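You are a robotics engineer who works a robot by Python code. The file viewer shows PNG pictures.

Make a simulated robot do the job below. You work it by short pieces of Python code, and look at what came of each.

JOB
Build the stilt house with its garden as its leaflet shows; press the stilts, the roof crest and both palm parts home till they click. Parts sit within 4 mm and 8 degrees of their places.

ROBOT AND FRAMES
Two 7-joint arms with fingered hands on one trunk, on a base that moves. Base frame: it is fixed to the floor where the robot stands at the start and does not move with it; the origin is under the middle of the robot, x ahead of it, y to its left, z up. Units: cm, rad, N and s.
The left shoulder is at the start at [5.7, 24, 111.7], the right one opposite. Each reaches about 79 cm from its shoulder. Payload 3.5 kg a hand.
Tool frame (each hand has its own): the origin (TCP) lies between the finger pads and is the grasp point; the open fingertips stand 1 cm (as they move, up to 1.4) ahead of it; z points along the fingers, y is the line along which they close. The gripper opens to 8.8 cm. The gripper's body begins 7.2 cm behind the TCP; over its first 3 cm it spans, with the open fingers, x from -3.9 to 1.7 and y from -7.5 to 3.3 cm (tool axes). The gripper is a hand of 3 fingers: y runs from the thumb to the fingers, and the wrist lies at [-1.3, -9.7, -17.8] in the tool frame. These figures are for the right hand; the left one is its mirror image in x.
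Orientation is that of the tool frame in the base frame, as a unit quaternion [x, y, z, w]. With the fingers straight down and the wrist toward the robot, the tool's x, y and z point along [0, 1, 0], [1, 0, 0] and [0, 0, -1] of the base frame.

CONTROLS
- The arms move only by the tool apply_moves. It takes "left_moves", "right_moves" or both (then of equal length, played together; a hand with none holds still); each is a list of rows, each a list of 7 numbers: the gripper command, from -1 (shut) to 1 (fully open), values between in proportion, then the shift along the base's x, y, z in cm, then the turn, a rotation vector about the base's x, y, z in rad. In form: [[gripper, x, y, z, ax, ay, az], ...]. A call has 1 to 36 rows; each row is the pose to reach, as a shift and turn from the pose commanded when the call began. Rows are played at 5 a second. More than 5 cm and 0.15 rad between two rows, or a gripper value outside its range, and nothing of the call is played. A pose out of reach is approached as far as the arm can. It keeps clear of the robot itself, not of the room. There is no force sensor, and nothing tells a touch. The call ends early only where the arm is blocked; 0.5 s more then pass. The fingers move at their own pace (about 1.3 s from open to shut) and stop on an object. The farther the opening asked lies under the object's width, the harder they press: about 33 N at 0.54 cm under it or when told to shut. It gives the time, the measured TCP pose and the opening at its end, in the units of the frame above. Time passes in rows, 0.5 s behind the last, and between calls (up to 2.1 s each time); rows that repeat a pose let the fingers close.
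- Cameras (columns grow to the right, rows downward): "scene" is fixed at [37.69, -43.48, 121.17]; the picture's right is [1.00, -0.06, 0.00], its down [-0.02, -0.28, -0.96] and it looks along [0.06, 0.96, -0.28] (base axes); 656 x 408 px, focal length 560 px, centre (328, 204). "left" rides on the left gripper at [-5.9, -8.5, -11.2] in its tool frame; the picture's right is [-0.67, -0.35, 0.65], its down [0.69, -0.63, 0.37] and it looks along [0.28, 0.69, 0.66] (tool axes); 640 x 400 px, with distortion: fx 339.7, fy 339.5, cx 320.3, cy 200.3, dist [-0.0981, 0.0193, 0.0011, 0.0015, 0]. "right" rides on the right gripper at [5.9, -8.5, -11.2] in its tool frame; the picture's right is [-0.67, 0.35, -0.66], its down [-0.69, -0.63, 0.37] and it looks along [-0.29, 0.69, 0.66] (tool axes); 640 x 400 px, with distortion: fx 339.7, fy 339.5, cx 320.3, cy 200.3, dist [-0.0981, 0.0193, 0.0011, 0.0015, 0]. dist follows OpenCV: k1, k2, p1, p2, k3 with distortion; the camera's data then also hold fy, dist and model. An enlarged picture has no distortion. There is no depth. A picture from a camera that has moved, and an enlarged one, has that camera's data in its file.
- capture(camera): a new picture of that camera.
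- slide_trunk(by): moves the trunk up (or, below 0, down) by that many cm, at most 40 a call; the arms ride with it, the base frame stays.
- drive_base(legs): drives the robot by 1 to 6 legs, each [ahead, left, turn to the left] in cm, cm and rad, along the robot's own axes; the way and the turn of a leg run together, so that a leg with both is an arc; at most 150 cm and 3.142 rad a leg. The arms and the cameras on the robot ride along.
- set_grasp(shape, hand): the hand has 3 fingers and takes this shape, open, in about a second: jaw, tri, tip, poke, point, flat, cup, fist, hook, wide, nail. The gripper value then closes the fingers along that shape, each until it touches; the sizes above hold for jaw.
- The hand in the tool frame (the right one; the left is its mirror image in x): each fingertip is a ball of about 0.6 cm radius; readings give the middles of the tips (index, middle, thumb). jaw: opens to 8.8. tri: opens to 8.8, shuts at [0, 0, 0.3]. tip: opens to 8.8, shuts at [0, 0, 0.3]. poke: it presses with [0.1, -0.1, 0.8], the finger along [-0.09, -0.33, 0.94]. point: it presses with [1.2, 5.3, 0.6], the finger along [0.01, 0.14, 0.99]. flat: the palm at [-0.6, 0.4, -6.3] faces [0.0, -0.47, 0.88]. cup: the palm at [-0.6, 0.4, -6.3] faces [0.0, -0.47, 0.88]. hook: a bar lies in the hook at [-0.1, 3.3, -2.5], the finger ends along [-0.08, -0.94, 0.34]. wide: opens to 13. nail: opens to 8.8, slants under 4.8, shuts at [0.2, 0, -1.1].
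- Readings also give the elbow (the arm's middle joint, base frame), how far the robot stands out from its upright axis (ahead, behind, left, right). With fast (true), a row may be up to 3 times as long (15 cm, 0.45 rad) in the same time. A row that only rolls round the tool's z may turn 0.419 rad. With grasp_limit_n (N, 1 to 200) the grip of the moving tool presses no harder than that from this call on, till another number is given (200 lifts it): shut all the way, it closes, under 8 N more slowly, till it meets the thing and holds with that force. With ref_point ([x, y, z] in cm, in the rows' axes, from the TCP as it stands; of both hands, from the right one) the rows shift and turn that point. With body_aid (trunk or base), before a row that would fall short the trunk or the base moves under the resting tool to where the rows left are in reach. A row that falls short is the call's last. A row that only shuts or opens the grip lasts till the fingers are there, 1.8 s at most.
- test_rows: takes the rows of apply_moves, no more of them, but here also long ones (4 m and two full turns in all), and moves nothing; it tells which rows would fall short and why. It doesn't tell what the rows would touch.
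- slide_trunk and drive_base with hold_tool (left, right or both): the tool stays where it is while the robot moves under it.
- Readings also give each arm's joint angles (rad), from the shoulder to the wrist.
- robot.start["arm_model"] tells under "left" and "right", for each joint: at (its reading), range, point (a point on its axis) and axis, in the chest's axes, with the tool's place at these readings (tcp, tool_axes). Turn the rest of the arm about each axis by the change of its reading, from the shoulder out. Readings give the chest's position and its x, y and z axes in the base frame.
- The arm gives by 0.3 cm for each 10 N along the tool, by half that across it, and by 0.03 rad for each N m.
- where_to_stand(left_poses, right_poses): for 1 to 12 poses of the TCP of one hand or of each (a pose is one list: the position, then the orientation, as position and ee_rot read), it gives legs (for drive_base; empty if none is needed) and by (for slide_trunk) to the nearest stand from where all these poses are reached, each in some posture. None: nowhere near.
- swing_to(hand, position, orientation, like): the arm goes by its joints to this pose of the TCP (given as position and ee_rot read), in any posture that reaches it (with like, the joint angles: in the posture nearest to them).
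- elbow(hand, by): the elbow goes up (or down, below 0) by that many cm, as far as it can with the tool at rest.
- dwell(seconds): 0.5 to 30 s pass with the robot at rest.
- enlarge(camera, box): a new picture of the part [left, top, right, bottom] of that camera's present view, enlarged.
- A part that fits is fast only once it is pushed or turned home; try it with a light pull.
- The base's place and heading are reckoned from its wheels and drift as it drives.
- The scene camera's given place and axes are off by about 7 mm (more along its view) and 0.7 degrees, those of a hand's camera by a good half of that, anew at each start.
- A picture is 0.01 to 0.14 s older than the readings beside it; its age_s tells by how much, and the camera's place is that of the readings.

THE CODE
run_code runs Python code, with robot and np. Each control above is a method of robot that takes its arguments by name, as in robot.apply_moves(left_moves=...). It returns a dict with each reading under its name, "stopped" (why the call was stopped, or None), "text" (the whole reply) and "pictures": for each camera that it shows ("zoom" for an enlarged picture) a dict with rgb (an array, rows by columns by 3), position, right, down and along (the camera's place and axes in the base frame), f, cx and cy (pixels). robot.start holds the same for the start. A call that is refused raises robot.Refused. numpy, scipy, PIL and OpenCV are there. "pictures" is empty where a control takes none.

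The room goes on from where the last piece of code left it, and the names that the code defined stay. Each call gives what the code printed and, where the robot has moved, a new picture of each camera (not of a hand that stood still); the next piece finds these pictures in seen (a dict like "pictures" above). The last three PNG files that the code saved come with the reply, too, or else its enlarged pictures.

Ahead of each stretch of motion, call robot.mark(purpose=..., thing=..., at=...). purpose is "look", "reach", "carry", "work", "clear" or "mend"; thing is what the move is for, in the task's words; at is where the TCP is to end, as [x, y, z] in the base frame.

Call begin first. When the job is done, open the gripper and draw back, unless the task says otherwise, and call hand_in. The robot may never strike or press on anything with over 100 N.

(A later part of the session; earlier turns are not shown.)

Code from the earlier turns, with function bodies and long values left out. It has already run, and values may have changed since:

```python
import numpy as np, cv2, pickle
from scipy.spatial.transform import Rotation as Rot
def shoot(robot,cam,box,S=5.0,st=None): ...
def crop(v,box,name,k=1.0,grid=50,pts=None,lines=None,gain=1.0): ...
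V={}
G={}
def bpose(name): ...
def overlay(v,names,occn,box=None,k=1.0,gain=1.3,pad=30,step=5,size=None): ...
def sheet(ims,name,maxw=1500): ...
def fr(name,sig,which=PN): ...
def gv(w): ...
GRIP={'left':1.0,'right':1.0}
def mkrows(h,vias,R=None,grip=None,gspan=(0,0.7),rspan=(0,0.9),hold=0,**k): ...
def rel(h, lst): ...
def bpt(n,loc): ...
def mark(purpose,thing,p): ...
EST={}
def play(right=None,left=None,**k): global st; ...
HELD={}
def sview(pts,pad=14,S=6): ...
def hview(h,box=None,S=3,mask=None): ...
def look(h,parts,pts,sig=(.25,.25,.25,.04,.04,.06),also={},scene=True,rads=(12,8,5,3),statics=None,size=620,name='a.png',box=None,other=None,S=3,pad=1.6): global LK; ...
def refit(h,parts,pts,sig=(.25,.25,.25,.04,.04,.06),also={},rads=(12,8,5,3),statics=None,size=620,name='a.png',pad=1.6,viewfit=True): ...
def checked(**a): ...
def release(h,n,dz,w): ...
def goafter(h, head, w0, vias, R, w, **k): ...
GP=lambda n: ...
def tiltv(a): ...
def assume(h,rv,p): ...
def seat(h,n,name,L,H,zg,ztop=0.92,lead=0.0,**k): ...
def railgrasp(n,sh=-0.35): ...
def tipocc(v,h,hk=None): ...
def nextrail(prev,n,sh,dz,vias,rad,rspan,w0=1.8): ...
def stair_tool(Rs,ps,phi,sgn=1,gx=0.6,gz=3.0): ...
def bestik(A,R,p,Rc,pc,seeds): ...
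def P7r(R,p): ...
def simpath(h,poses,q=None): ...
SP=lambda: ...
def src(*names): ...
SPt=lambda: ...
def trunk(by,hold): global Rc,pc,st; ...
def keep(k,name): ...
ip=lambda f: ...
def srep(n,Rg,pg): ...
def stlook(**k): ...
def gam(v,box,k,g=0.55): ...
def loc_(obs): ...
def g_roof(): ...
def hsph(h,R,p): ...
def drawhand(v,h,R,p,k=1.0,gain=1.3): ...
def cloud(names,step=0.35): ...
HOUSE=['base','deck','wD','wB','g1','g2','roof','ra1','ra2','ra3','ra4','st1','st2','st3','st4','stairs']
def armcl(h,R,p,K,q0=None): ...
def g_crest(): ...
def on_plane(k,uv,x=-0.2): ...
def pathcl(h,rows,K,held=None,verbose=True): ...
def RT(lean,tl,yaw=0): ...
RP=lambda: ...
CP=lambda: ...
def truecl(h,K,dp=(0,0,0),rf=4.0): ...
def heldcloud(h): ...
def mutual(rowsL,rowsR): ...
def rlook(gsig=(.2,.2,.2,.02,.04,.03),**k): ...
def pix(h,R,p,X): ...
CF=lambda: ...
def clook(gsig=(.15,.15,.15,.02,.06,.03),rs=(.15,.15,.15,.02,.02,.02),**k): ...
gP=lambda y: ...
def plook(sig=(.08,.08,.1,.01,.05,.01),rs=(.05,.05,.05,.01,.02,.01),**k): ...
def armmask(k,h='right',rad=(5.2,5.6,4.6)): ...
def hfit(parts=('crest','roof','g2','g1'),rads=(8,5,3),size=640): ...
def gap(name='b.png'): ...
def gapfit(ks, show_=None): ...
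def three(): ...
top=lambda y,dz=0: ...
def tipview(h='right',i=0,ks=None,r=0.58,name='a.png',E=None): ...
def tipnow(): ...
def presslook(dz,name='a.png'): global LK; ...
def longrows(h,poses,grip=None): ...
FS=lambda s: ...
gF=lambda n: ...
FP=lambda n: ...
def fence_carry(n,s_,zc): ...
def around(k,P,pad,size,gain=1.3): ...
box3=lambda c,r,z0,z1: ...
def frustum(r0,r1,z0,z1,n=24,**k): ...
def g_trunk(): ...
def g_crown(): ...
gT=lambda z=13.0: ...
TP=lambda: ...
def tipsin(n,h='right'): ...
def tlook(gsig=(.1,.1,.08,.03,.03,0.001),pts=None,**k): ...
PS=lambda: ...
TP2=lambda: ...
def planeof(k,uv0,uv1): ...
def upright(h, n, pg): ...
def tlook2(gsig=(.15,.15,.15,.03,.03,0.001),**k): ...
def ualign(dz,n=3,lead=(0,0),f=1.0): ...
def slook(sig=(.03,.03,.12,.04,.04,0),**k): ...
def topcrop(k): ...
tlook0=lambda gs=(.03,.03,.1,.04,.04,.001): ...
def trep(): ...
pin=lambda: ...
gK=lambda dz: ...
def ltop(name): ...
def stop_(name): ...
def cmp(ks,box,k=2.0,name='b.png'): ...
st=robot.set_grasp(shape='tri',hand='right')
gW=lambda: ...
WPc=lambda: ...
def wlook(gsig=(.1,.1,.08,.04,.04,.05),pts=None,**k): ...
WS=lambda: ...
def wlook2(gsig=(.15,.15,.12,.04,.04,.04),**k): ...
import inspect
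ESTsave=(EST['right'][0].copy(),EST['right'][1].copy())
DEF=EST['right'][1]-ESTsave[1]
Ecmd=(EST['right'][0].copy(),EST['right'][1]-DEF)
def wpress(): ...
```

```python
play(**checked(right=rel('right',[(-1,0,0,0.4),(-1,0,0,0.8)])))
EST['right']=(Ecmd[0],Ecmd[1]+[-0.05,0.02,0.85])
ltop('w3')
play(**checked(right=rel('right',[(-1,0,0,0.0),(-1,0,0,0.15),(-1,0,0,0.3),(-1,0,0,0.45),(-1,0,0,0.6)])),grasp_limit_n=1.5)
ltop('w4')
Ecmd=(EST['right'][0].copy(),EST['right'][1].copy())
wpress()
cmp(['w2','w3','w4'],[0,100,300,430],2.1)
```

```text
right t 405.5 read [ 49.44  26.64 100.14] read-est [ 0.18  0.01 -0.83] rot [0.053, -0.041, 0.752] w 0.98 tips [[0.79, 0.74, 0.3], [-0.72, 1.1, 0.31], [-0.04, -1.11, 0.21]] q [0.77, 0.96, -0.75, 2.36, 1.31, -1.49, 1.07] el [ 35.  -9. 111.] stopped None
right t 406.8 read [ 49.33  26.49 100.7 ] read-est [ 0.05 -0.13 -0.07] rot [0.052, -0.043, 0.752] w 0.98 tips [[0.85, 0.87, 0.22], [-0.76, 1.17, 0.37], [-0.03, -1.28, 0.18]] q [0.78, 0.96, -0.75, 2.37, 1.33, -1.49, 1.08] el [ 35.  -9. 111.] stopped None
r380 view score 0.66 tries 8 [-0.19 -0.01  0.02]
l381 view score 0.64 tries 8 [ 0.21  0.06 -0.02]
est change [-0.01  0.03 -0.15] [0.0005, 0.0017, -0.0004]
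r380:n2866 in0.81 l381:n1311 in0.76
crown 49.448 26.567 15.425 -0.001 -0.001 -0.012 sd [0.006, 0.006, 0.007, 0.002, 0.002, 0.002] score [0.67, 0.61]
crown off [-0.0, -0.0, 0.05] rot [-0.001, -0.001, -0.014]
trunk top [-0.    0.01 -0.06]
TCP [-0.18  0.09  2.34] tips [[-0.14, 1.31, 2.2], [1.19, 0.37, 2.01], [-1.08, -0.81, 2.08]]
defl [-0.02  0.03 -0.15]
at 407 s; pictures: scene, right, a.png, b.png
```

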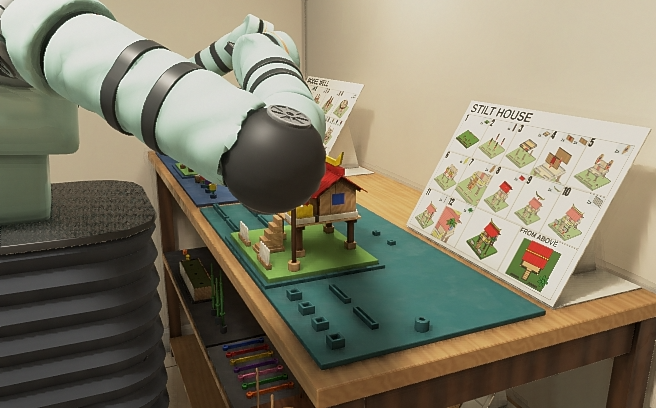

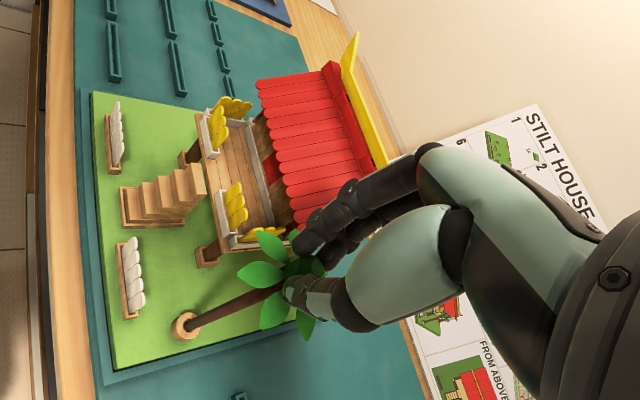

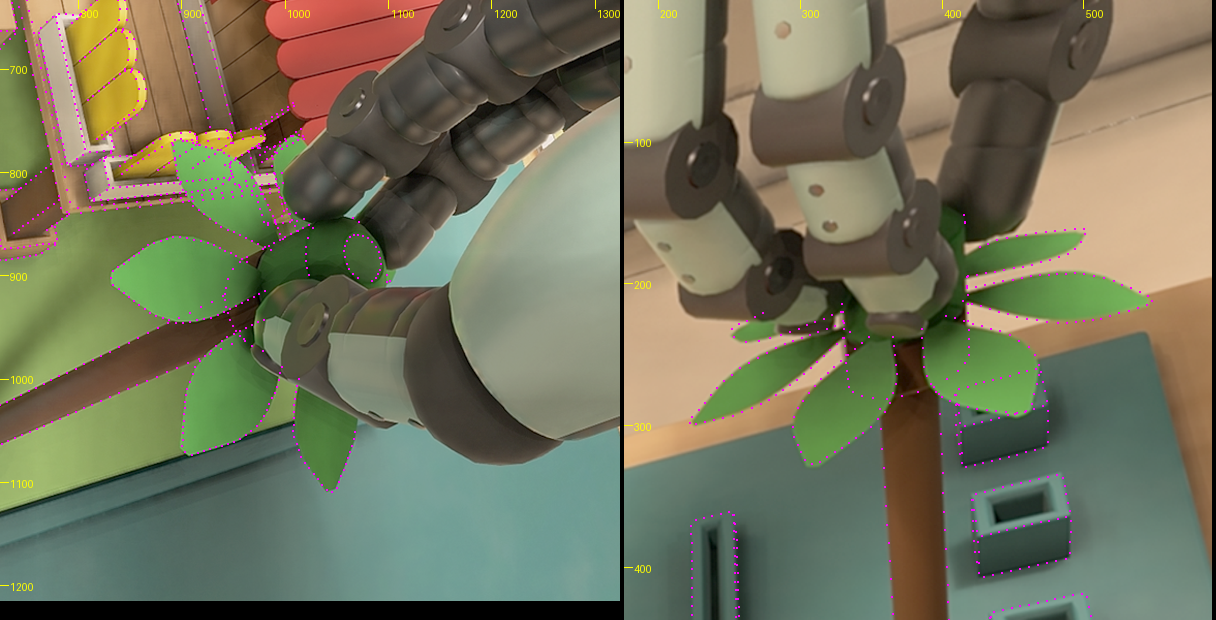

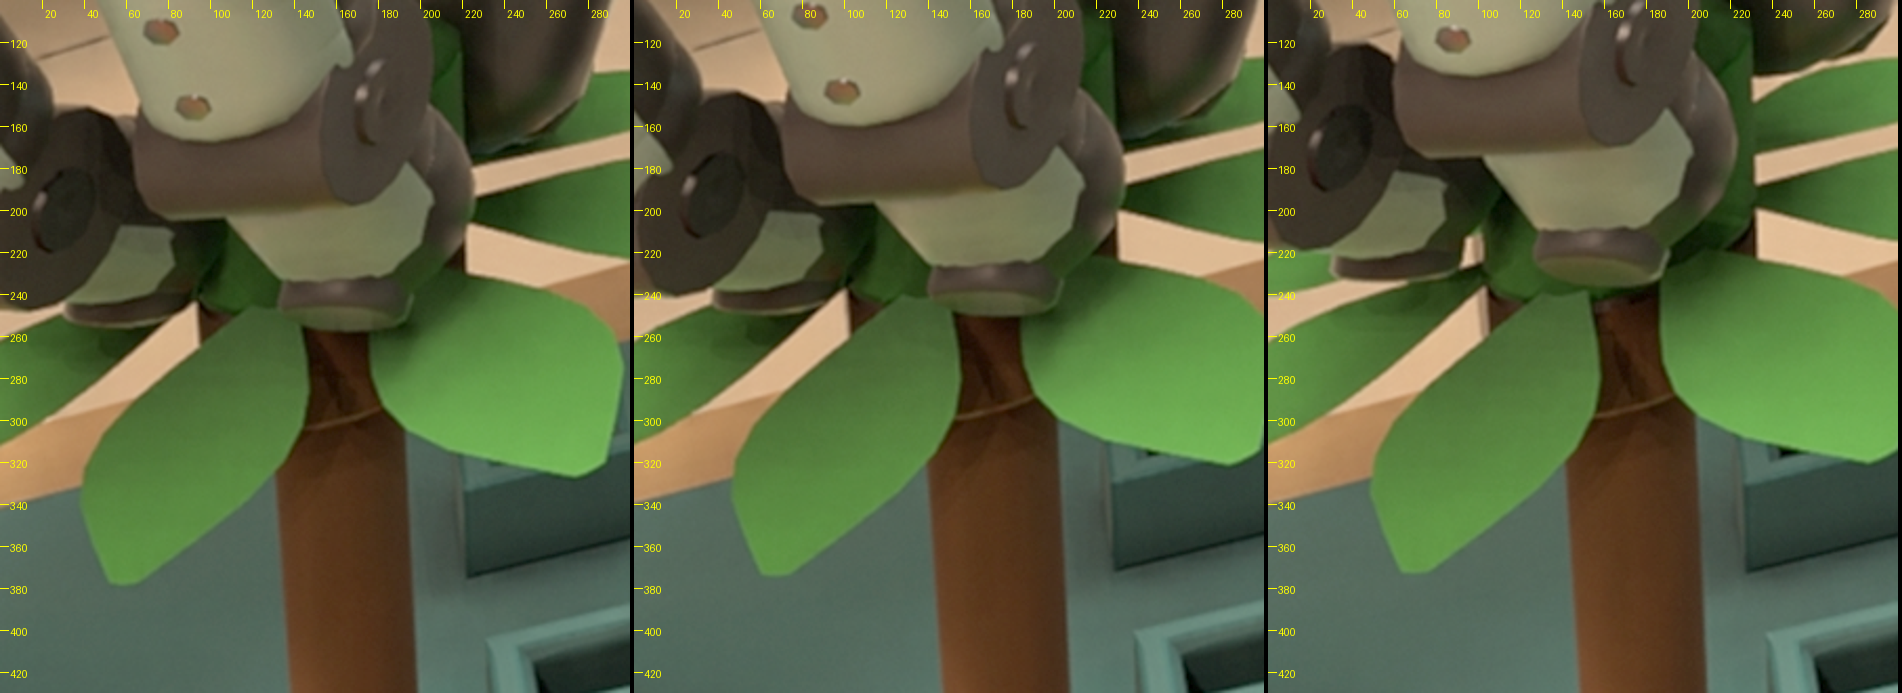

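```python
print(list(V.keys())[-45:])
for k in list(V.keys())[-45:]:
    v=V[k]
    try:
        print(k,type(v), (v['rgb'].shape if isinstance(v,dict) and 'rgb' in v else None))
    except Exception as e: print(k,e)
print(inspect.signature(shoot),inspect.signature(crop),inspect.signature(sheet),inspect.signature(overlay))
```

```text
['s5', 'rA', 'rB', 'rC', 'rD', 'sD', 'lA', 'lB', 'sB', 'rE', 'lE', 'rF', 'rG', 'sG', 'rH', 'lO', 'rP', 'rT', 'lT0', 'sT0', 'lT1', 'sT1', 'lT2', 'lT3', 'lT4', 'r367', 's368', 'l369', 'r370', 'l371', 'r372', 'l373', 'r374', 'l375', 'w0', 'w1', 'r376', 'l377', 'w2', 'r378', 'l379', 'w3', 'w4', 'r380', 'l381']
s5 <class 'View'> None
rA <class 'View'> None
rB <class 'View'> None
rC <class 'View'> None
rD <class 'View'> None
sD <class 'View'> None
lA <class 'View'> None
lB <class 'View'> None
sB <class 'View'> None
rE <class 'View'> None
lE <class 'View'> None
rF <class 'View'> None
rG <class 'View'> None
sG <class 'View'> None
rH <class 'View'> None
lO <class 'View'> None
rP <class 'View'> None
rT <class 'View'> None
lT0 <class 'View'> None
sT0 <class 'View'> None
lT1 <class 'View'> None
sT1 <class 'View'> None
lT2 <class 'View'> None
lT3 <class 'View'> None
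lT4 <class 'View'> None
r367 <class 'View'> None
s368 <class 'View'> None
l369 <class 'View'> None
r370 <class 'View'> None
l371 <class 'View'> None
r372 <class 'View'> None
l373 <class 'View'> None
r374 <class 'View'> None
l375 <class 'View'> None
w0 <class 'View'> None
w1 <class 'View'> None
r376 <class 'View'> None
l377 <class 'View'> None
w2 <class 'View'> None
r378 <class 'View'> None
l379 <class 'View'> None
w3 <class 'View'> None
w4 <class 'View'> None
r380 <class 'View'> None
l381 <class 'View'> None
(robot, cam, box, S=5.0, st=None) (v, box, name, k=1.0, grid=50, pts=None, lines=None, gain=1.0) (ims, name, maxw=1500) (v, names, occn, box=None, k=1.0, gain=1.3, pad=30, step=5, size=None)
at 407 s; pictures: none, as the robot has not moved
```

```python
cmp(['lT4','w0','w4'],[110,220,250,340],4.5)
print([ (k,) for k in vars(V['w4'])])
```

```text
[('cam',), ('img',), ('f',), ('cx',), ('cy',), ('R0',), ('p0',), ('st',)]
at 407 s; pictures: b.png
```

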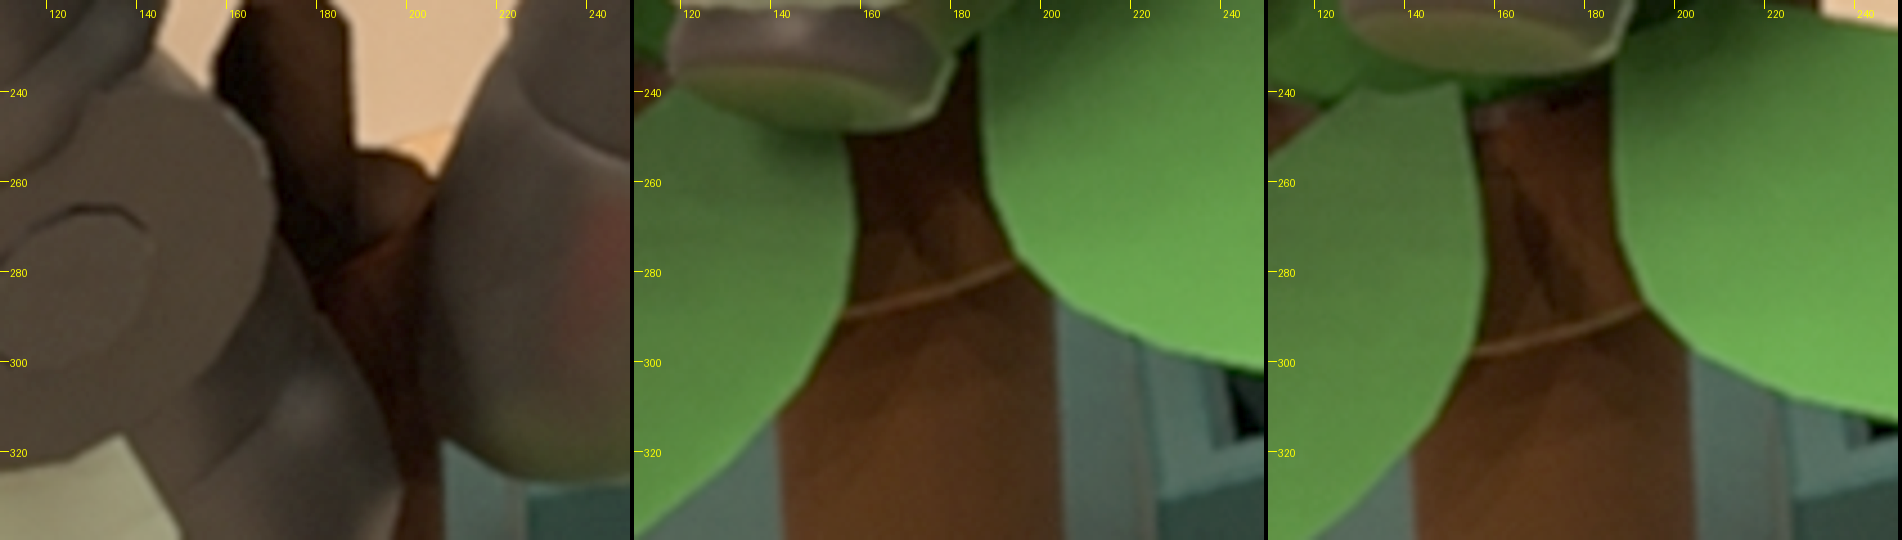

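```python
from scipy.spatial import cKDTree
KA=cKDTree(cloud(HOUSE+['crest','fe1','fe2','trunk','crown'],0.4))
head=rel('right',[(gv(3.0),0,0,0.15),(gv(3.4),0,0,0.8),(gv(3.4),0,-0.1,1.7)])
for end,R in [((52,8,112),RT(0,0.1,0.5)),((54,10,116),RT(0,0.0,0.6)),((50,0,112),RT(0,0.0,0.6))]:
    rows=goafter('right',head,3.4,[(49.8,23,104.5),end],R,6.0)
    print(end,len(rows));pathcl('right',rows,KA)
    print(robot.test_rows(right_moves=rows)['text'][:300])
```

```text
(52, 8, 112) 13
49.3 26.6 100.8 2.4 7 0.7 9 0.15 35.0 -9.0 111.0
49.3 26.6 101.4 2.9 7 1.1 9 0.14 35.0 -9.0 111.0
49.3 26.5 102.3 3.7 7 1.6 9 0.14 35.0 -9.0 112.0
49.4 25.7 102.8 4.1 7 1.8 9 0.13 35.0 -9.0 113.0
49.6 24.1 103.8 5.1 7 2.7 9 0.13 34.0 -11.0 114.0
50.0 21.5 105.3 7.2 7 4.8 9 0.14 33.0 -12.0 116.0
50.4 18.6 106.7 9.9 7 7.6 9 0.15 32.0 -13.0 117.0
50.9 15.8 108.1 12.7 7 10.5 9 0.18 30.0 -15.0 119.0
51.2 13.1 109.4 15.4 7 13.1 9 0.22 29.0 -15.0 120.0
51.6 11.0 110.5 17.5 7 15.3 9 0.26 28.0 -16.0 121.0
51.8 9.5 111.3 19.1 7 16.9 9 0.29 27.0 -16.0 122.0
51.9 8.5 111.8 20.1 7 18.0 9 0.31 27.0 -16.0 122.0
52.0 8.0 112.0 20.6 7 18.5 9 0.32 27.0 -16.0 122.0
every row is in reach
right fingertips at the last pose, as now bent (base frame): [[46.0, 27.0, 111.7], [47.3, 26.2, 111.6], [45.2, 24.8, 112.1]]
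(54, 10, 116) 13
49.3 26.6 100.8 2.4 7 0.7 9 0.15 35.0 -9.0 111.0
49.3 26.6 101.4 2.9 7 1.1 9 0.14 35.0 -9.0 111.0
49.3 26.5 102.3 3.7 7 1.6 9 0.14 35.0 -9.0 112.0
49.4 25.7 102.8 4.1 7 1.8 9 0.13 35.0 -10.0 113.0
49.7 23.9 103.9 5.3 7 2.8 9 0.13 34.0 -11.0 114.0
50.3 21.5 105.8 7.8 7 5.3 9 0.14 33.0 -12.0 115.0
51.1 19.1 107.9 10.8 7 8.5 9 0.17 32.0 -13.0 117.0
51.8 16.7 110.1 14.0 7 11.7 9 0.21 31.0 -14.0 119.0
52.6 14.4 112.1 17.0 7 14.8 9 0.26 30.0 -15.0 120.0
53.2 12.6 113.7 19.5 7 17.2 9 0.31 29.0 -15.0 121.0
53.6 11.3 114.9 21.2 7 19.1 9 0.34 29.0 -15.0 122.0
53.9 10.4 115.6 22.4 7 20.2 9 0.37 29.0 -16.0 122.0
54.0 10.0 116.0 22.9 7 20.8 9 0.39 29.0 -16.0 122.0
every row is in reach
right fingertips at the last pose, as now bent (base frame): [[47.1, 29.6, 115.8], [48.5, 28.9, 115.7], [46.5, 27.3, 115.9]]
(50, 0, 112) 15
49.3 26.6 100.8 2.4 7 0.7 9 0.15 35.0 -9.0 111.0
49.3 26.6 101.4 2.9 7 1.1 9 0.14 35.0 -9.0 111.0
49.3 26.5 102.3 3.7 7 1.6 9 0.14 35.0 -9.0 112.0
49.4 25.7 102.8 4.1 7 1.8 9 0.13 35.0 -10.0 113.0
49.6 24.0 103.9 5.2 7 2.7 9 0.13 34.0 -11.0 114.0
49.8 21.2 105.1 7.2 7 4.8 9 0.13 32.0 -13.0 115.0
49.8 18.0 106.1 9.6 7 7.4 9 0.13 30.0 -14.0 116.0
49.9 14.9 107.1 12.3 7 10.0 9 0.15 27.0 -16.0 117.0
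49.9 11.8 108.2 15.0 7 12.8 9 0.18 25.0 -17.0 118.0
49.9 8.7 109.2 17.8 7 15.7 9 0.23 23.0 -17.0 119.0
50.0 5.7 110.1 20.6 7 18.6 9 0.28 21.0 -18.0 119.0
50.0 3.4 110.9 22.8 7 20.9 9 0.33 20.0 -18.0 119.0
50.0 1.7 111.5 24.6 7 22.6 9 0.37 19.0 -18.0 119.0
50.0 0.5 111.8 25.7 7 23.8 9 0.4 19.0 -18.0 119.0
50.0 0.0 112.0 26.2 7 24.3 9 0.41 19.0 -18.0 118.0
every row is in reach
right fingertips at the last pose, as now bent (base frame): [[46.8, 18.8, 111.8], [48.3, 18.2, 111.7], [46.2, 16.5, 111.9]]
at 407 s; pictures: scene
```

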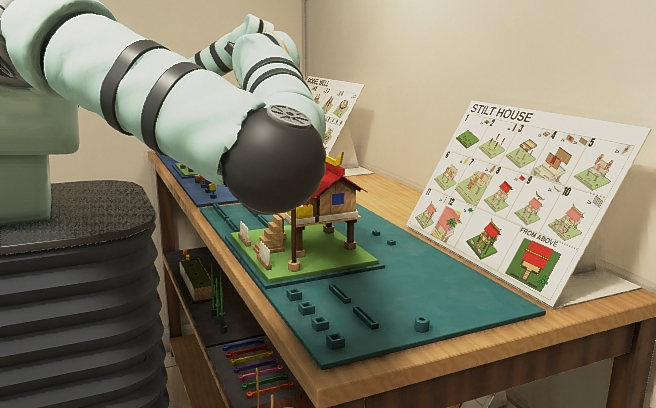

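```python
rr=goafter('right',head,3.4,[(49.8,23,104.5),(52,8,112)],RT(0,0.1,0.5),7.0)
lr=mkrows('left',[(55,59,112)],RT(-0.3,-0.1,-0.9),gv(7.0))
o=np.array(pathcl('left',lr,KA,verbose=False));print(len(lr),o[:,3].min(),o[:,5].min(),o[:,7].min())
assert o[:,3].min()>3 and o[:,5].min()>3 and o[:,7].min()>0.05
lr=[[GRIP['left'],0,0,0,0,0,0]]*3+lr
mark('clear','palm crown',(52,8,112))
play(**checked(right=rr,left=lr))
print(st['right_width'],st['left_width'])
```

```text
6 9.6 7.9 0.57
right t 410.5 read [ 52.2    7.82 112.08] read-est [ 0.2  -0.18  0.08] rot [-0.025, 0.101, 0.505] w 7.16 tips [[0.81, 4.13, 0.39], [-0.65, 4.1, 0.33], [-0.02, -4.12, 0.32]] q [0.77, 1.56, -0.39, 2.18, 2.01, -1.48, 0.81] el [ 25. -17. 125.] stopped None
left t 410.5 read [ 55.17  59.05 112.19] read-est [0.17 0.05 0.19] rot [-0.321, 0.039, -0.912] w 7.22 tips [[-0.43, 4.0, 0.29], [0.91, 4.1, 0.32], [0.0, -4.22, 0.25]] q [0.71, 1.06, -0.15, 1.86, 2.29, -1.75, 0.44] el [ 31.  84. 113.] stopped None
7.16 7.22
at 411 s; pictures: scene, right, left
```

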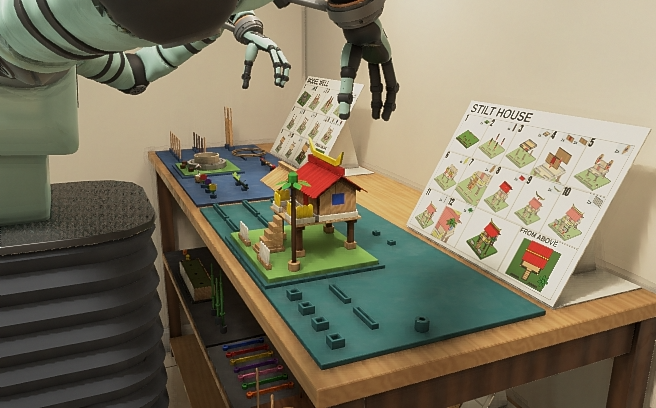

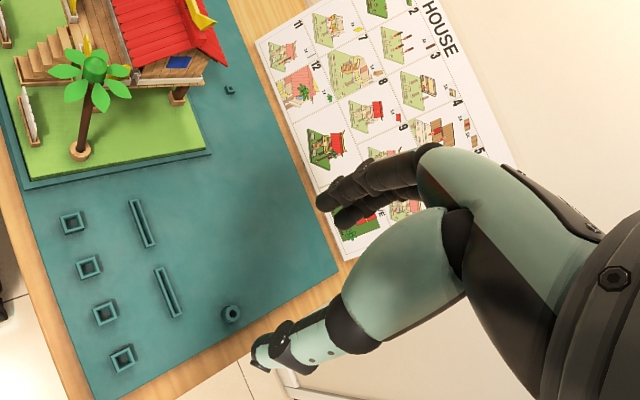

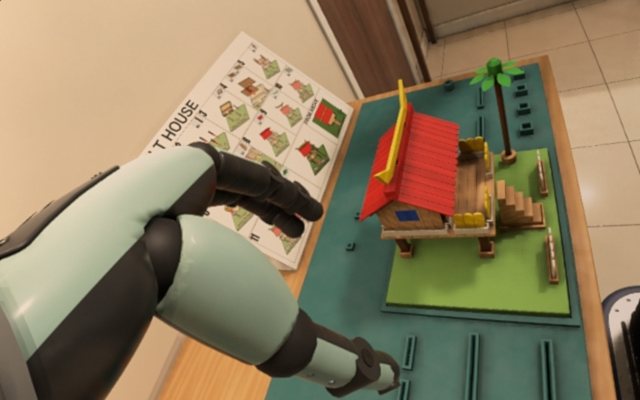

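```python
from PIL import Image
def z(cam,box): return robot.enlarge(camera=cam,box=box)['pictures']['zoom']['rgb']
a=z('scene',[220,130,400,290]);b=z('scene',[455,210,570,300]);c=z('left',[340,45,590,325]);d=z('right',[0,0,240,190])
def sv(ims,name,h=900):
    ims=[Image.fromarray(np.uint8(i)) for i in ims];ims=[i.resize((int(i.width*h/i.height),h),Image.LANCZOS) for i in ims]
    W=sum(i.width for i in ims);o=Image.new('RGB',(W,h));x=0
    for i in ims:o.paste(i,(x,0));x+=i.width
    if W>1990:o=o.resize((1990,int(h*1990/W)),Image.LANCZOS)
    o.save(name)
sv([a,b],'a.png');sv([c,d],'b.png')
print(a.shape,b.shape,c.shape,d.shape)
```

```text
(408, 656, 3) (408, 656, 3) (397, 640, 3) (397, 640, 3)
at 411 s; pictures: a.png, b.png
```

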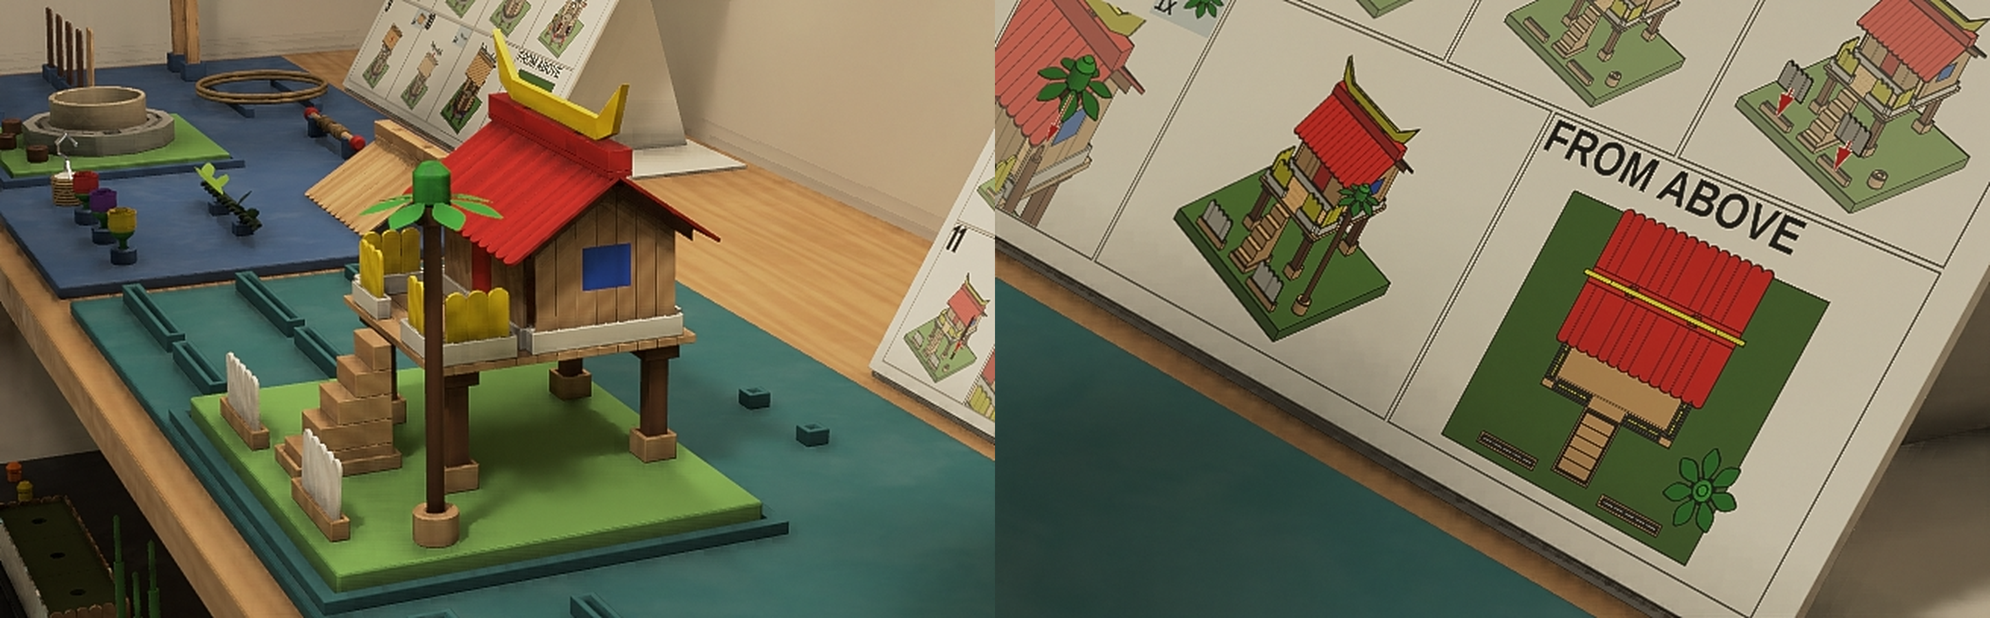

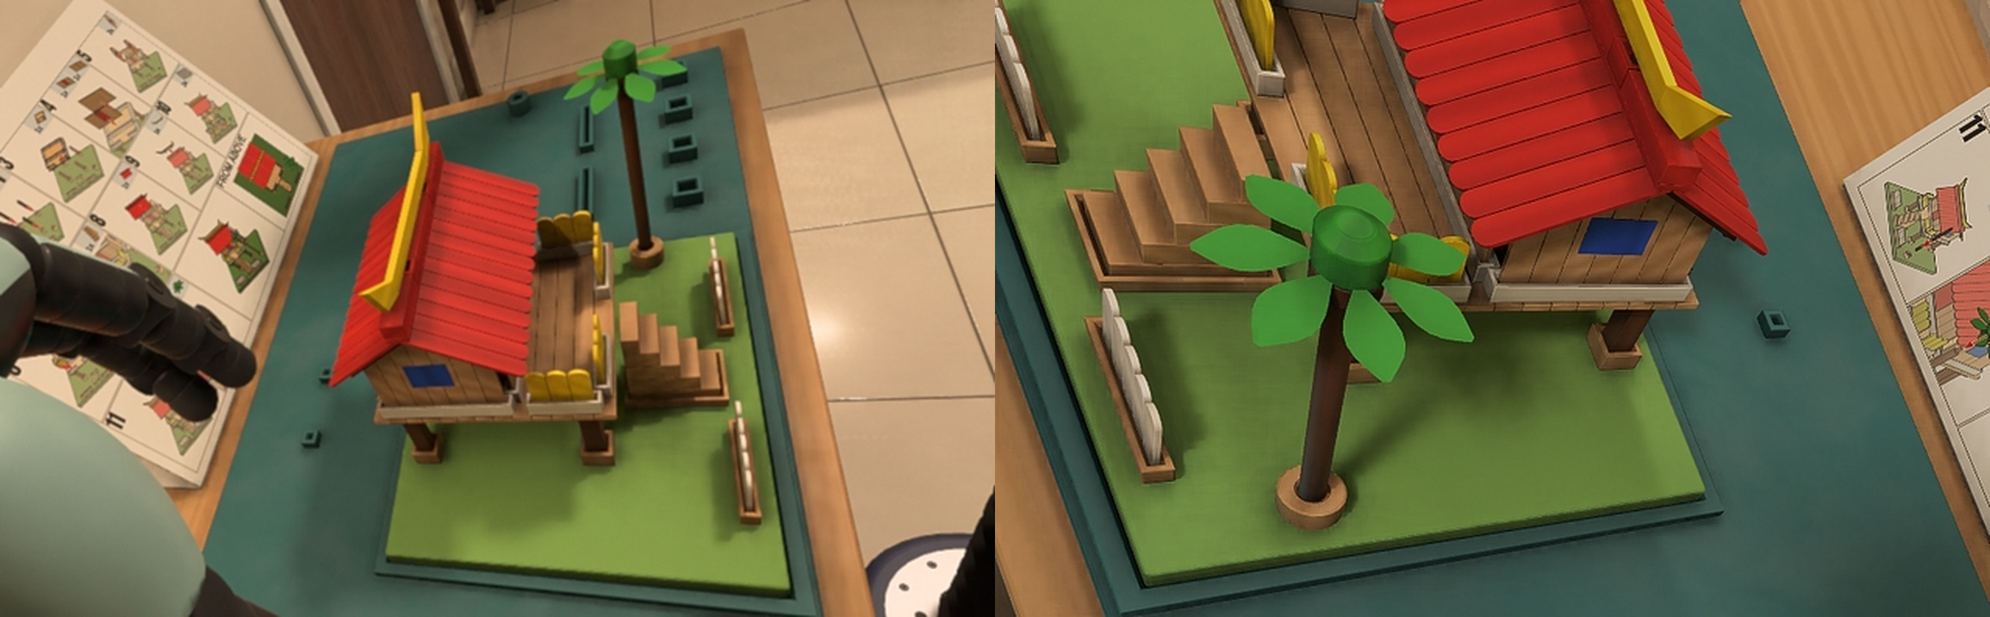

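```python
parts=['deck','wD','wB','g1','g2','ra1','ra2','ra3','ra4','stairs','roof','crest','fe1','fe2','trunk','crown','st1','st2','st3','st4']
Gbak=dict(G)
before={n:bpose(n) for n in parts+['base']}
Rb,pb=before['base']
for n in parts:
    R,p=before[n];print(n,(Rb.T@(p-pb)).round(2),Rot.from_matrix(Rb.T@R).as_rotvec().round(3))
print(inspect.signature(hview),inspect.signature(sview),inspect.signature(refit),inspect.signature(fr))
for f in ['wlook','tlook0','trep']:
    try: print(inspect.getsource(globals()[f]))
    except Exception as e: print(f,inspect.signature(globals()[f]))
```

```text
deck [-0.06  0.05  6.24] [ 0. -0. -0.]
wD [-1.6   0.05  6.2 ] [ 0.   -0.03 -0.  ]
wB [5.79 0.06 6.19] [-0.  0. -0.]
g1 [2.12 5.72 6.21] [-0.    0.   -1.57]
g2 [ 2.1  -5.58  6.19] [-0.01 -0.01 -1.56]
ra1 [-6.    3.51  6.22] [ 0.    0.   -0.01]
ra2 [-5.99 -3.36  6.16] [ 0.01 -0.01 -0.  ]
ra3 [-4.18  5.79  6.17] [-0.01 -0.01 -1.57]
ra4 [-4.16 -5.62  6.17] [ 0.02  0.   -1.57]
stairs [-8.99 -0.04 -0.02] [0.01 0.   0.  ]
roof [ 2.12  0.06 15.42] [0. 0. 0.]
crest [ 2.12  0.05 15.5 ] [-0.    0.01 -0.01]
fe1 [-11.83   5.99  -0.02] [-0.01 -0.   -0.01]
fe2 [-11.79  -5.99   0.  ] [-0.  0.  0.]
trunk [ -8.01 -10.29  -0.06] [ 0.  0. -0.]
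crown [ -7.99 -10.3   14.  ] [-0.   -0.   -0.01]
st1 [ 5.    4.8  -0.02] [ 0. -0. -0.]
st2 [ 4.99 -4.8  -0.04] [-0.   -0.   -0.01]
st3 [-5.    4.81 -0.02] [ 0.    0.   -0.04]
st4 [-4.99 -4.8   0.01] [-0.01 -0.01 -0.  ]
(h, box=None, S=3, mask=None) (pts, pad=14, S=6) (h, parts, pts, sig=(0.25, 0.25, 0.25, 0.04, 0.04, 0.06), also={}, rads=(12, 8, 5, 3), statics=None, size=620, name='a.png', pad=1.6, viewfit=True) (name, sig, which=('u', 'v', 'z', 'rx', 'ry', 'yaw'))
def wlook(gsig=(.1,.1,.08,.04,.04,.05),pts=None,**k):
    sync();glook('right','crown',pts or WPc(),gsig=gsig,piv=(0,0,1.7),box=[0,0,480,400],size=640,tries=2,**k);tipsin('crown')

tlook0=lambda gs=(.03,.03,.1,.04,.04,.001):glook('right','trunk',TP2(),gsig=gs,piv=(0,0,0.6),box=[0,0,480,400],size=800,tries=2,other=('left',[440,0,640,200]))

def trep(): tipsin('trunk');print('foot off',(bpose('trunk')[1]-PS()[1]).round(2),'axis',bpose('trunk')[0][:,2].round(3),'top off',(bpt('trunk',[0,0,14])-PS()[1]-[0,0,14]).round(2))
at 411 s; pictures: none, as the robot has not moved
```

```python
pts=[bpt('base',[x,y,zz]) for x in(-13,8) for y in(-13,13) for zz in(0,19)]
try:
    look('right',parts,pts,(.15,.15,.15,.03,.03,.03),box=[0,0,260,200],other=('left',[340,45,590,325]),size=660,pad=0.5)
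    Rb,pb=bpose('base')
    print('---- in base axes, change')
    for n in parts:
        R,p=bpose(n);R0,p0=before[n];print(n,(Rb.T@(p-pb)).round(2),'d',(p-p0).round(2),'drot deg',np.degrees(Rot.from_matrix(R0.T@R).as_rotvec()).round(1))
except Exception as e:
    import traceback;traceback.print_exc()
```

```text
r382 view score 0.68 tries 8 [-0.06 -0.01 -0.03]
l384 view score 0.74 tries 1 [ 0.05  0.06 -0.08]
est change [ 0.06 -0.11  0.19] [-0.0012, 0.0049, 0.0066]
r382:n1910 in0.80 s383:n2567 in0.83 l384:n2842 in0.88
deck 57.377 36.913 7.708 0.003 -0.001 0.000 sd [0.003, 0.007, 0.004, 0.001, 0.001, 0.001] score [0.67, 0.64, 0.71]
wD 55.760 36.804 7.627 0.009 -0.012 0.012 sd [0.026, 0.054, 0.15, 0.026, 0.013, 0.003] score [0.67, 0.84, 0.7]
wB 63.216 36.944 7.629 -0.003 -0.001 -0.003 sd [0.15, 0.15, 0.15, 0.03, 0.03, 0.03] score [0.0, 0.0, 0.0]
g1 59.510 42.550 7.644 0.006 0.004 -1.580 sd [0.067, 0.126, 0.15, 0.025, 0.017, 0.013] score [0.0, 0.0, 0.68]
g2 59.560 31.254 7.627 -0.015 -0.006 -1.560 sd [0.042, 0.072, 0.15, 0.022, 0.012, 0.004] score [0.92, 0.63, 0.0]
ra1 51.203 40.324 7.605 0.012 0.078 0.010 sd [0.015, 0.035, 0.02, 0.014, 0.006, 0.005] score [0.46, 0.36, 0.48]
ra2 51.436 33.423 7.609 -0.005 -0.003 -0.003 sd [0.015, 0.038, 0.019, 0.015, 0.006, 0.004] score [0.55, 0.62, 0.63]
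ra3 53.238 42.504 7.613 -0.031 0.001 -1.568 sd [0.016, 0.042, 0.012, 0.015, 0.007, 0.01] score [0.0, 0.71, 0.86]
ra4 53.188 31.199 7.628 -0.006 0.006 -1.601 sd [0.014, 0.033, 0.01, 0.012, 0.006, 0.01] score [0.42, 0.81, 0.85]
stairs 48.464 36.793 1.409 -0.004 0.002 -0.005 sd [0.006, 0.009, 0.004, 0.002, 0.001, 0.002] score [0.63, 0.83, 0.66]
roof 59.507 36.878 16.883 0.000 -0.001 0.003 sd [0.006, 0.009, 0.004, 0.001, 0.001, 0.001] score [0.77, 0.84, 0.88]
crest 59.528 36.878 16.952 0.000 -0.002 -0.010 sd [0.007, 0.013, 0.006, 0.001, 0.004, 0.001] score [0.9, 0.88, 0.91]
fe1 45.502 42.764 1.381 -0.017 0.044 0.005 sd [0.011, 0.038, 0.019, 0.011, 0.004, 0.002] score [0.57, 0.44, 0.82]
fe2 45.683 30.928 1.531 -0.001 0.045 0.002 sd [0.01, 0.033, 0.022, 0.011, 0.004, 0.002] score [0.45, 0.44, 0.75]
trunk 49.433 26.539 1.375 -0.002 0.002 -0.004 sd [0.011, 0.036, 0.15, 0.004, 0.001, 0.029] score [0.79, 0.95, 0.91]
crown 49.460 26.552 15.466 0.002 0.001 -0.013 sd [0.006, 0.009, 0.004, 0.002, 0.002, 0.002] score [0.77, 0.68, 0.71]
st1 62.457 41.651 1.418 0.002 0.000 -0.002 sd [0.035, 0.049, 0.15, 0.024, 0.018, 0.021] score [0.0, 0.74, 0.84]
st2 62.468 32.100 1.398 -0.003 0.004 -0.014 sd [0.045, 0.075, 0.15, 0.023, 0.013, 0.016] score [0.77, 0.9, 0.0]
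st3 52.440 41.653 1.414 -0.002 -0.000 -0.019 sd [0.021, 0.059, 0.15, 0.02, 0.007, 0.019] score [0.57, 0.94, 0.9]
st4 52.486 32.065 1.446 -0.004 -0.008 0.011 sd [0.06, 0.14, 0.15, 0.028, 0.013, 0.027] score [0.0, 0.64, 0.0]
---- in base axes, change
deck [-0.05  0.03  6.27] d [ 0.01 -0.01  0.03] drot deg [ 0.1 -0.  -0. ]
wD [-1.67 -0.07  6.19] d [-0.07 -0.12 -0.  ] drot deg [0.5 0.9 0.7]
wB [5.79 0.06 6.19] d [0. 0. 0.] drot deg [0. 0. 0.]
g1 [2.09 5.67 6.21] d [-0.02 -0.05 -0.  ] drot deg [-0.2  0.2 -0.5]
g2 [ 2.13 -5.63  6.19] d [ 0.02 -0.05  0.  ] drot deg [ 0.3 -0.4 -0. ]
ra1 [-6.22  3.45  6.18] d [-0.21 -0.05 -0.04] drot deg [0.6 4.5 1. ]
ra2 [-5.99 -3.45  6.18] d [-0.   -0.09  0.02] drot deg [-0.8  0.4 -0. ]
ra3 [-4.18  5.63  6.18] d [-0.   -0.16  0.01] drot deg [-0.1 -0.8 -0.1]
ra4 [-4.25 -5.67  6.2 ] d [-0.08 -0.05  0.03] drot deg [-1.  -1.2 -1.9]
stairs [-8.97 -0.07 -0.02] d [ 0.02 -0.04 -0.  ] drot deg [-0.7 -0.1 -0.4]
roof [ 2.09 -0.   15.45] d [-0.03 -0.06  0.03] drot deg [ 0.  -0.1 -0.1]
crest [ 2.11 -0.01 15.51] d [-0.01 -0.06  0.02] drot deg [ 0.1 -0.3  0. ]
fe1 [-11.92   5.9   -0.04] d [-0.09 -0.09 -0.02] drot deg [-0.6  2.6  0.8]
fe2 [-11.76  -5.93   0.1 ] d [0.04 0.06 0.1 ] drot deg [-0.1  2.6  0. ]
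trunk [ -8.01 -10.33  -0.06] d [-0.   -0.04  0.  ] drot deg [-0.2  0.  -0.2]
crown [ -7.97 -10.32  14.04] d [ 0.01 -0.02  0.04] drot deg [ 0.2  0.2 -0. ]
st1 [ 5.03  4.76 -0.02] d [ 0.03 -0.03 -0.  ] drot deg [0.1 0.2 0. ]
st2 [ 5.03 -4.79 -0.04] d [ 0.04  0.01 -0.  ] drot deg [-0.1  0.3 -0.1]
st3 [-4.98  4.78 -0.02] d [ 0.02 -0.02  0.  ] drot deg [-0.3 -0.   1. ]
st4 [-4.95 -4.81  0.01] d [ 0.04 -0.01  0.  ] drot deg [0.  0.1 0.5]
at 411 s; pictures: a.png
```

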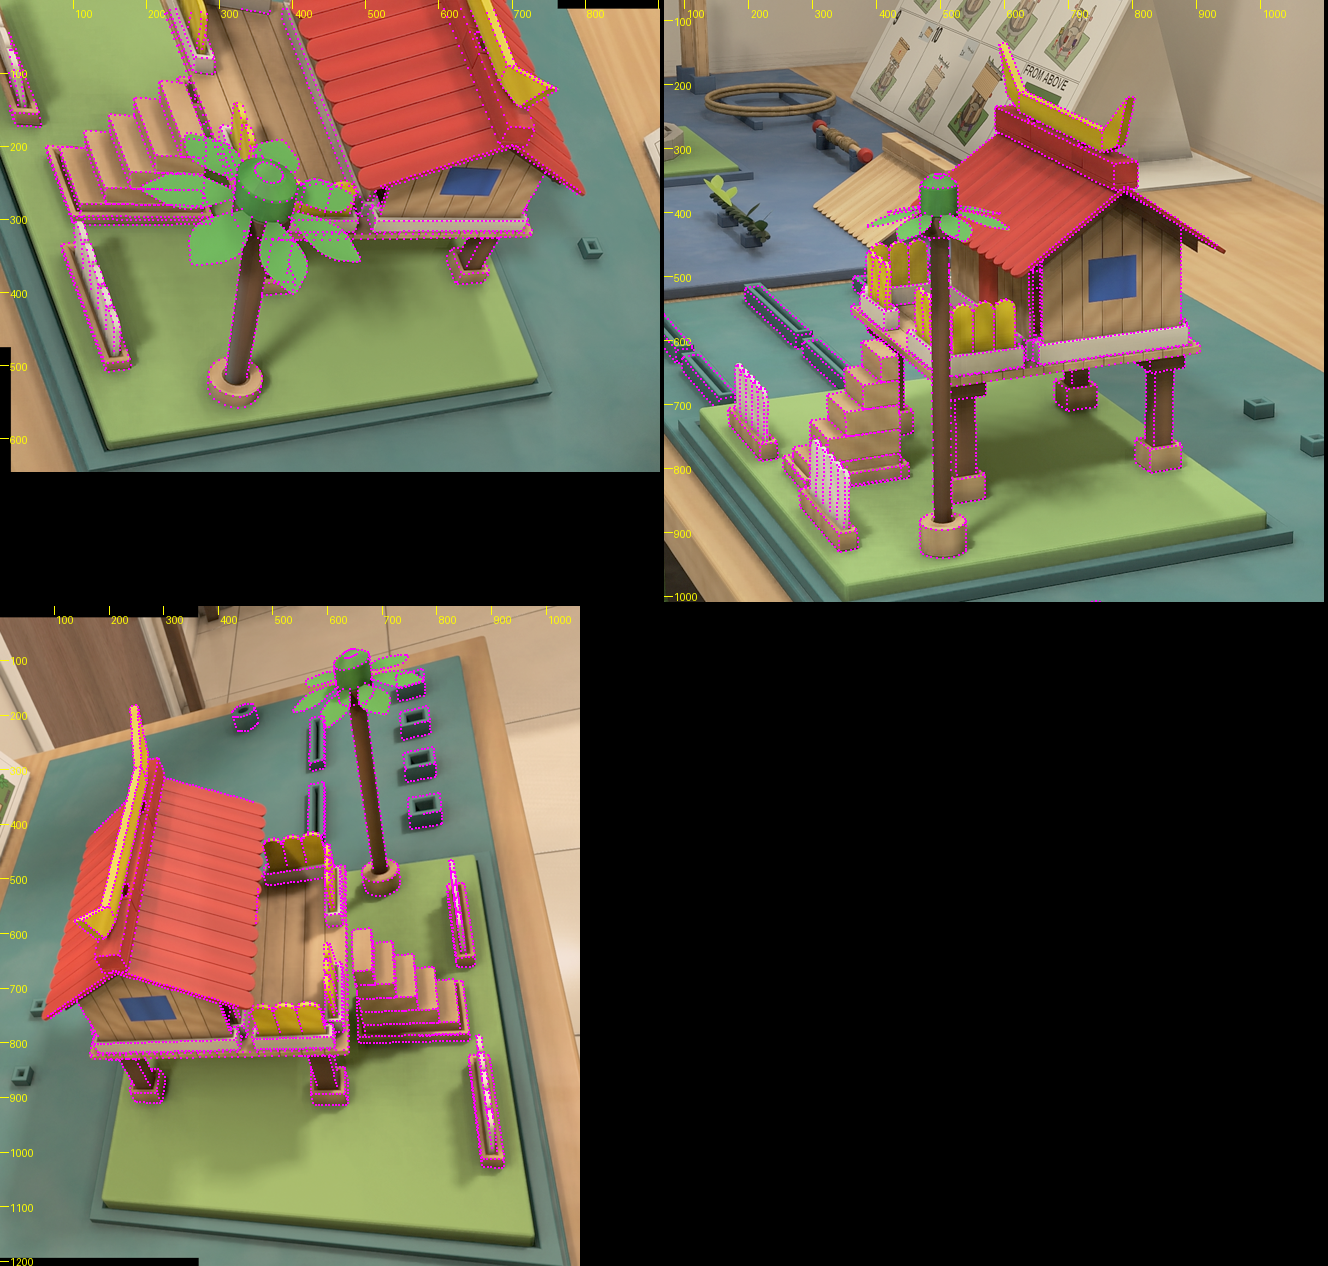

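```python
G.update(Gbak)
def zz(cam,box,S=6): return shoot(robot,cam,box,S,st)
v1=zz('scene',[232,215,300,272]);v2=zz('scene',[268,185,322,228]);v3=zz('left',[525,140,570,295]);v4=zz('left',[450,130,505,240]);v5=zz('right',[5,75,55,155])
import cv2
def arr(v): return np.uint8(np.clip(v.img*(255 if v.img.max()<=1.5 else 1)*1.15,0,255))
sv([arr(v1),arr(v2)],'a.png',800);sv([arr(v3),arr(v4),arr(v5)],'b.png',1100)
```

```text
at 411 s; pictures: a.png, b.png
```

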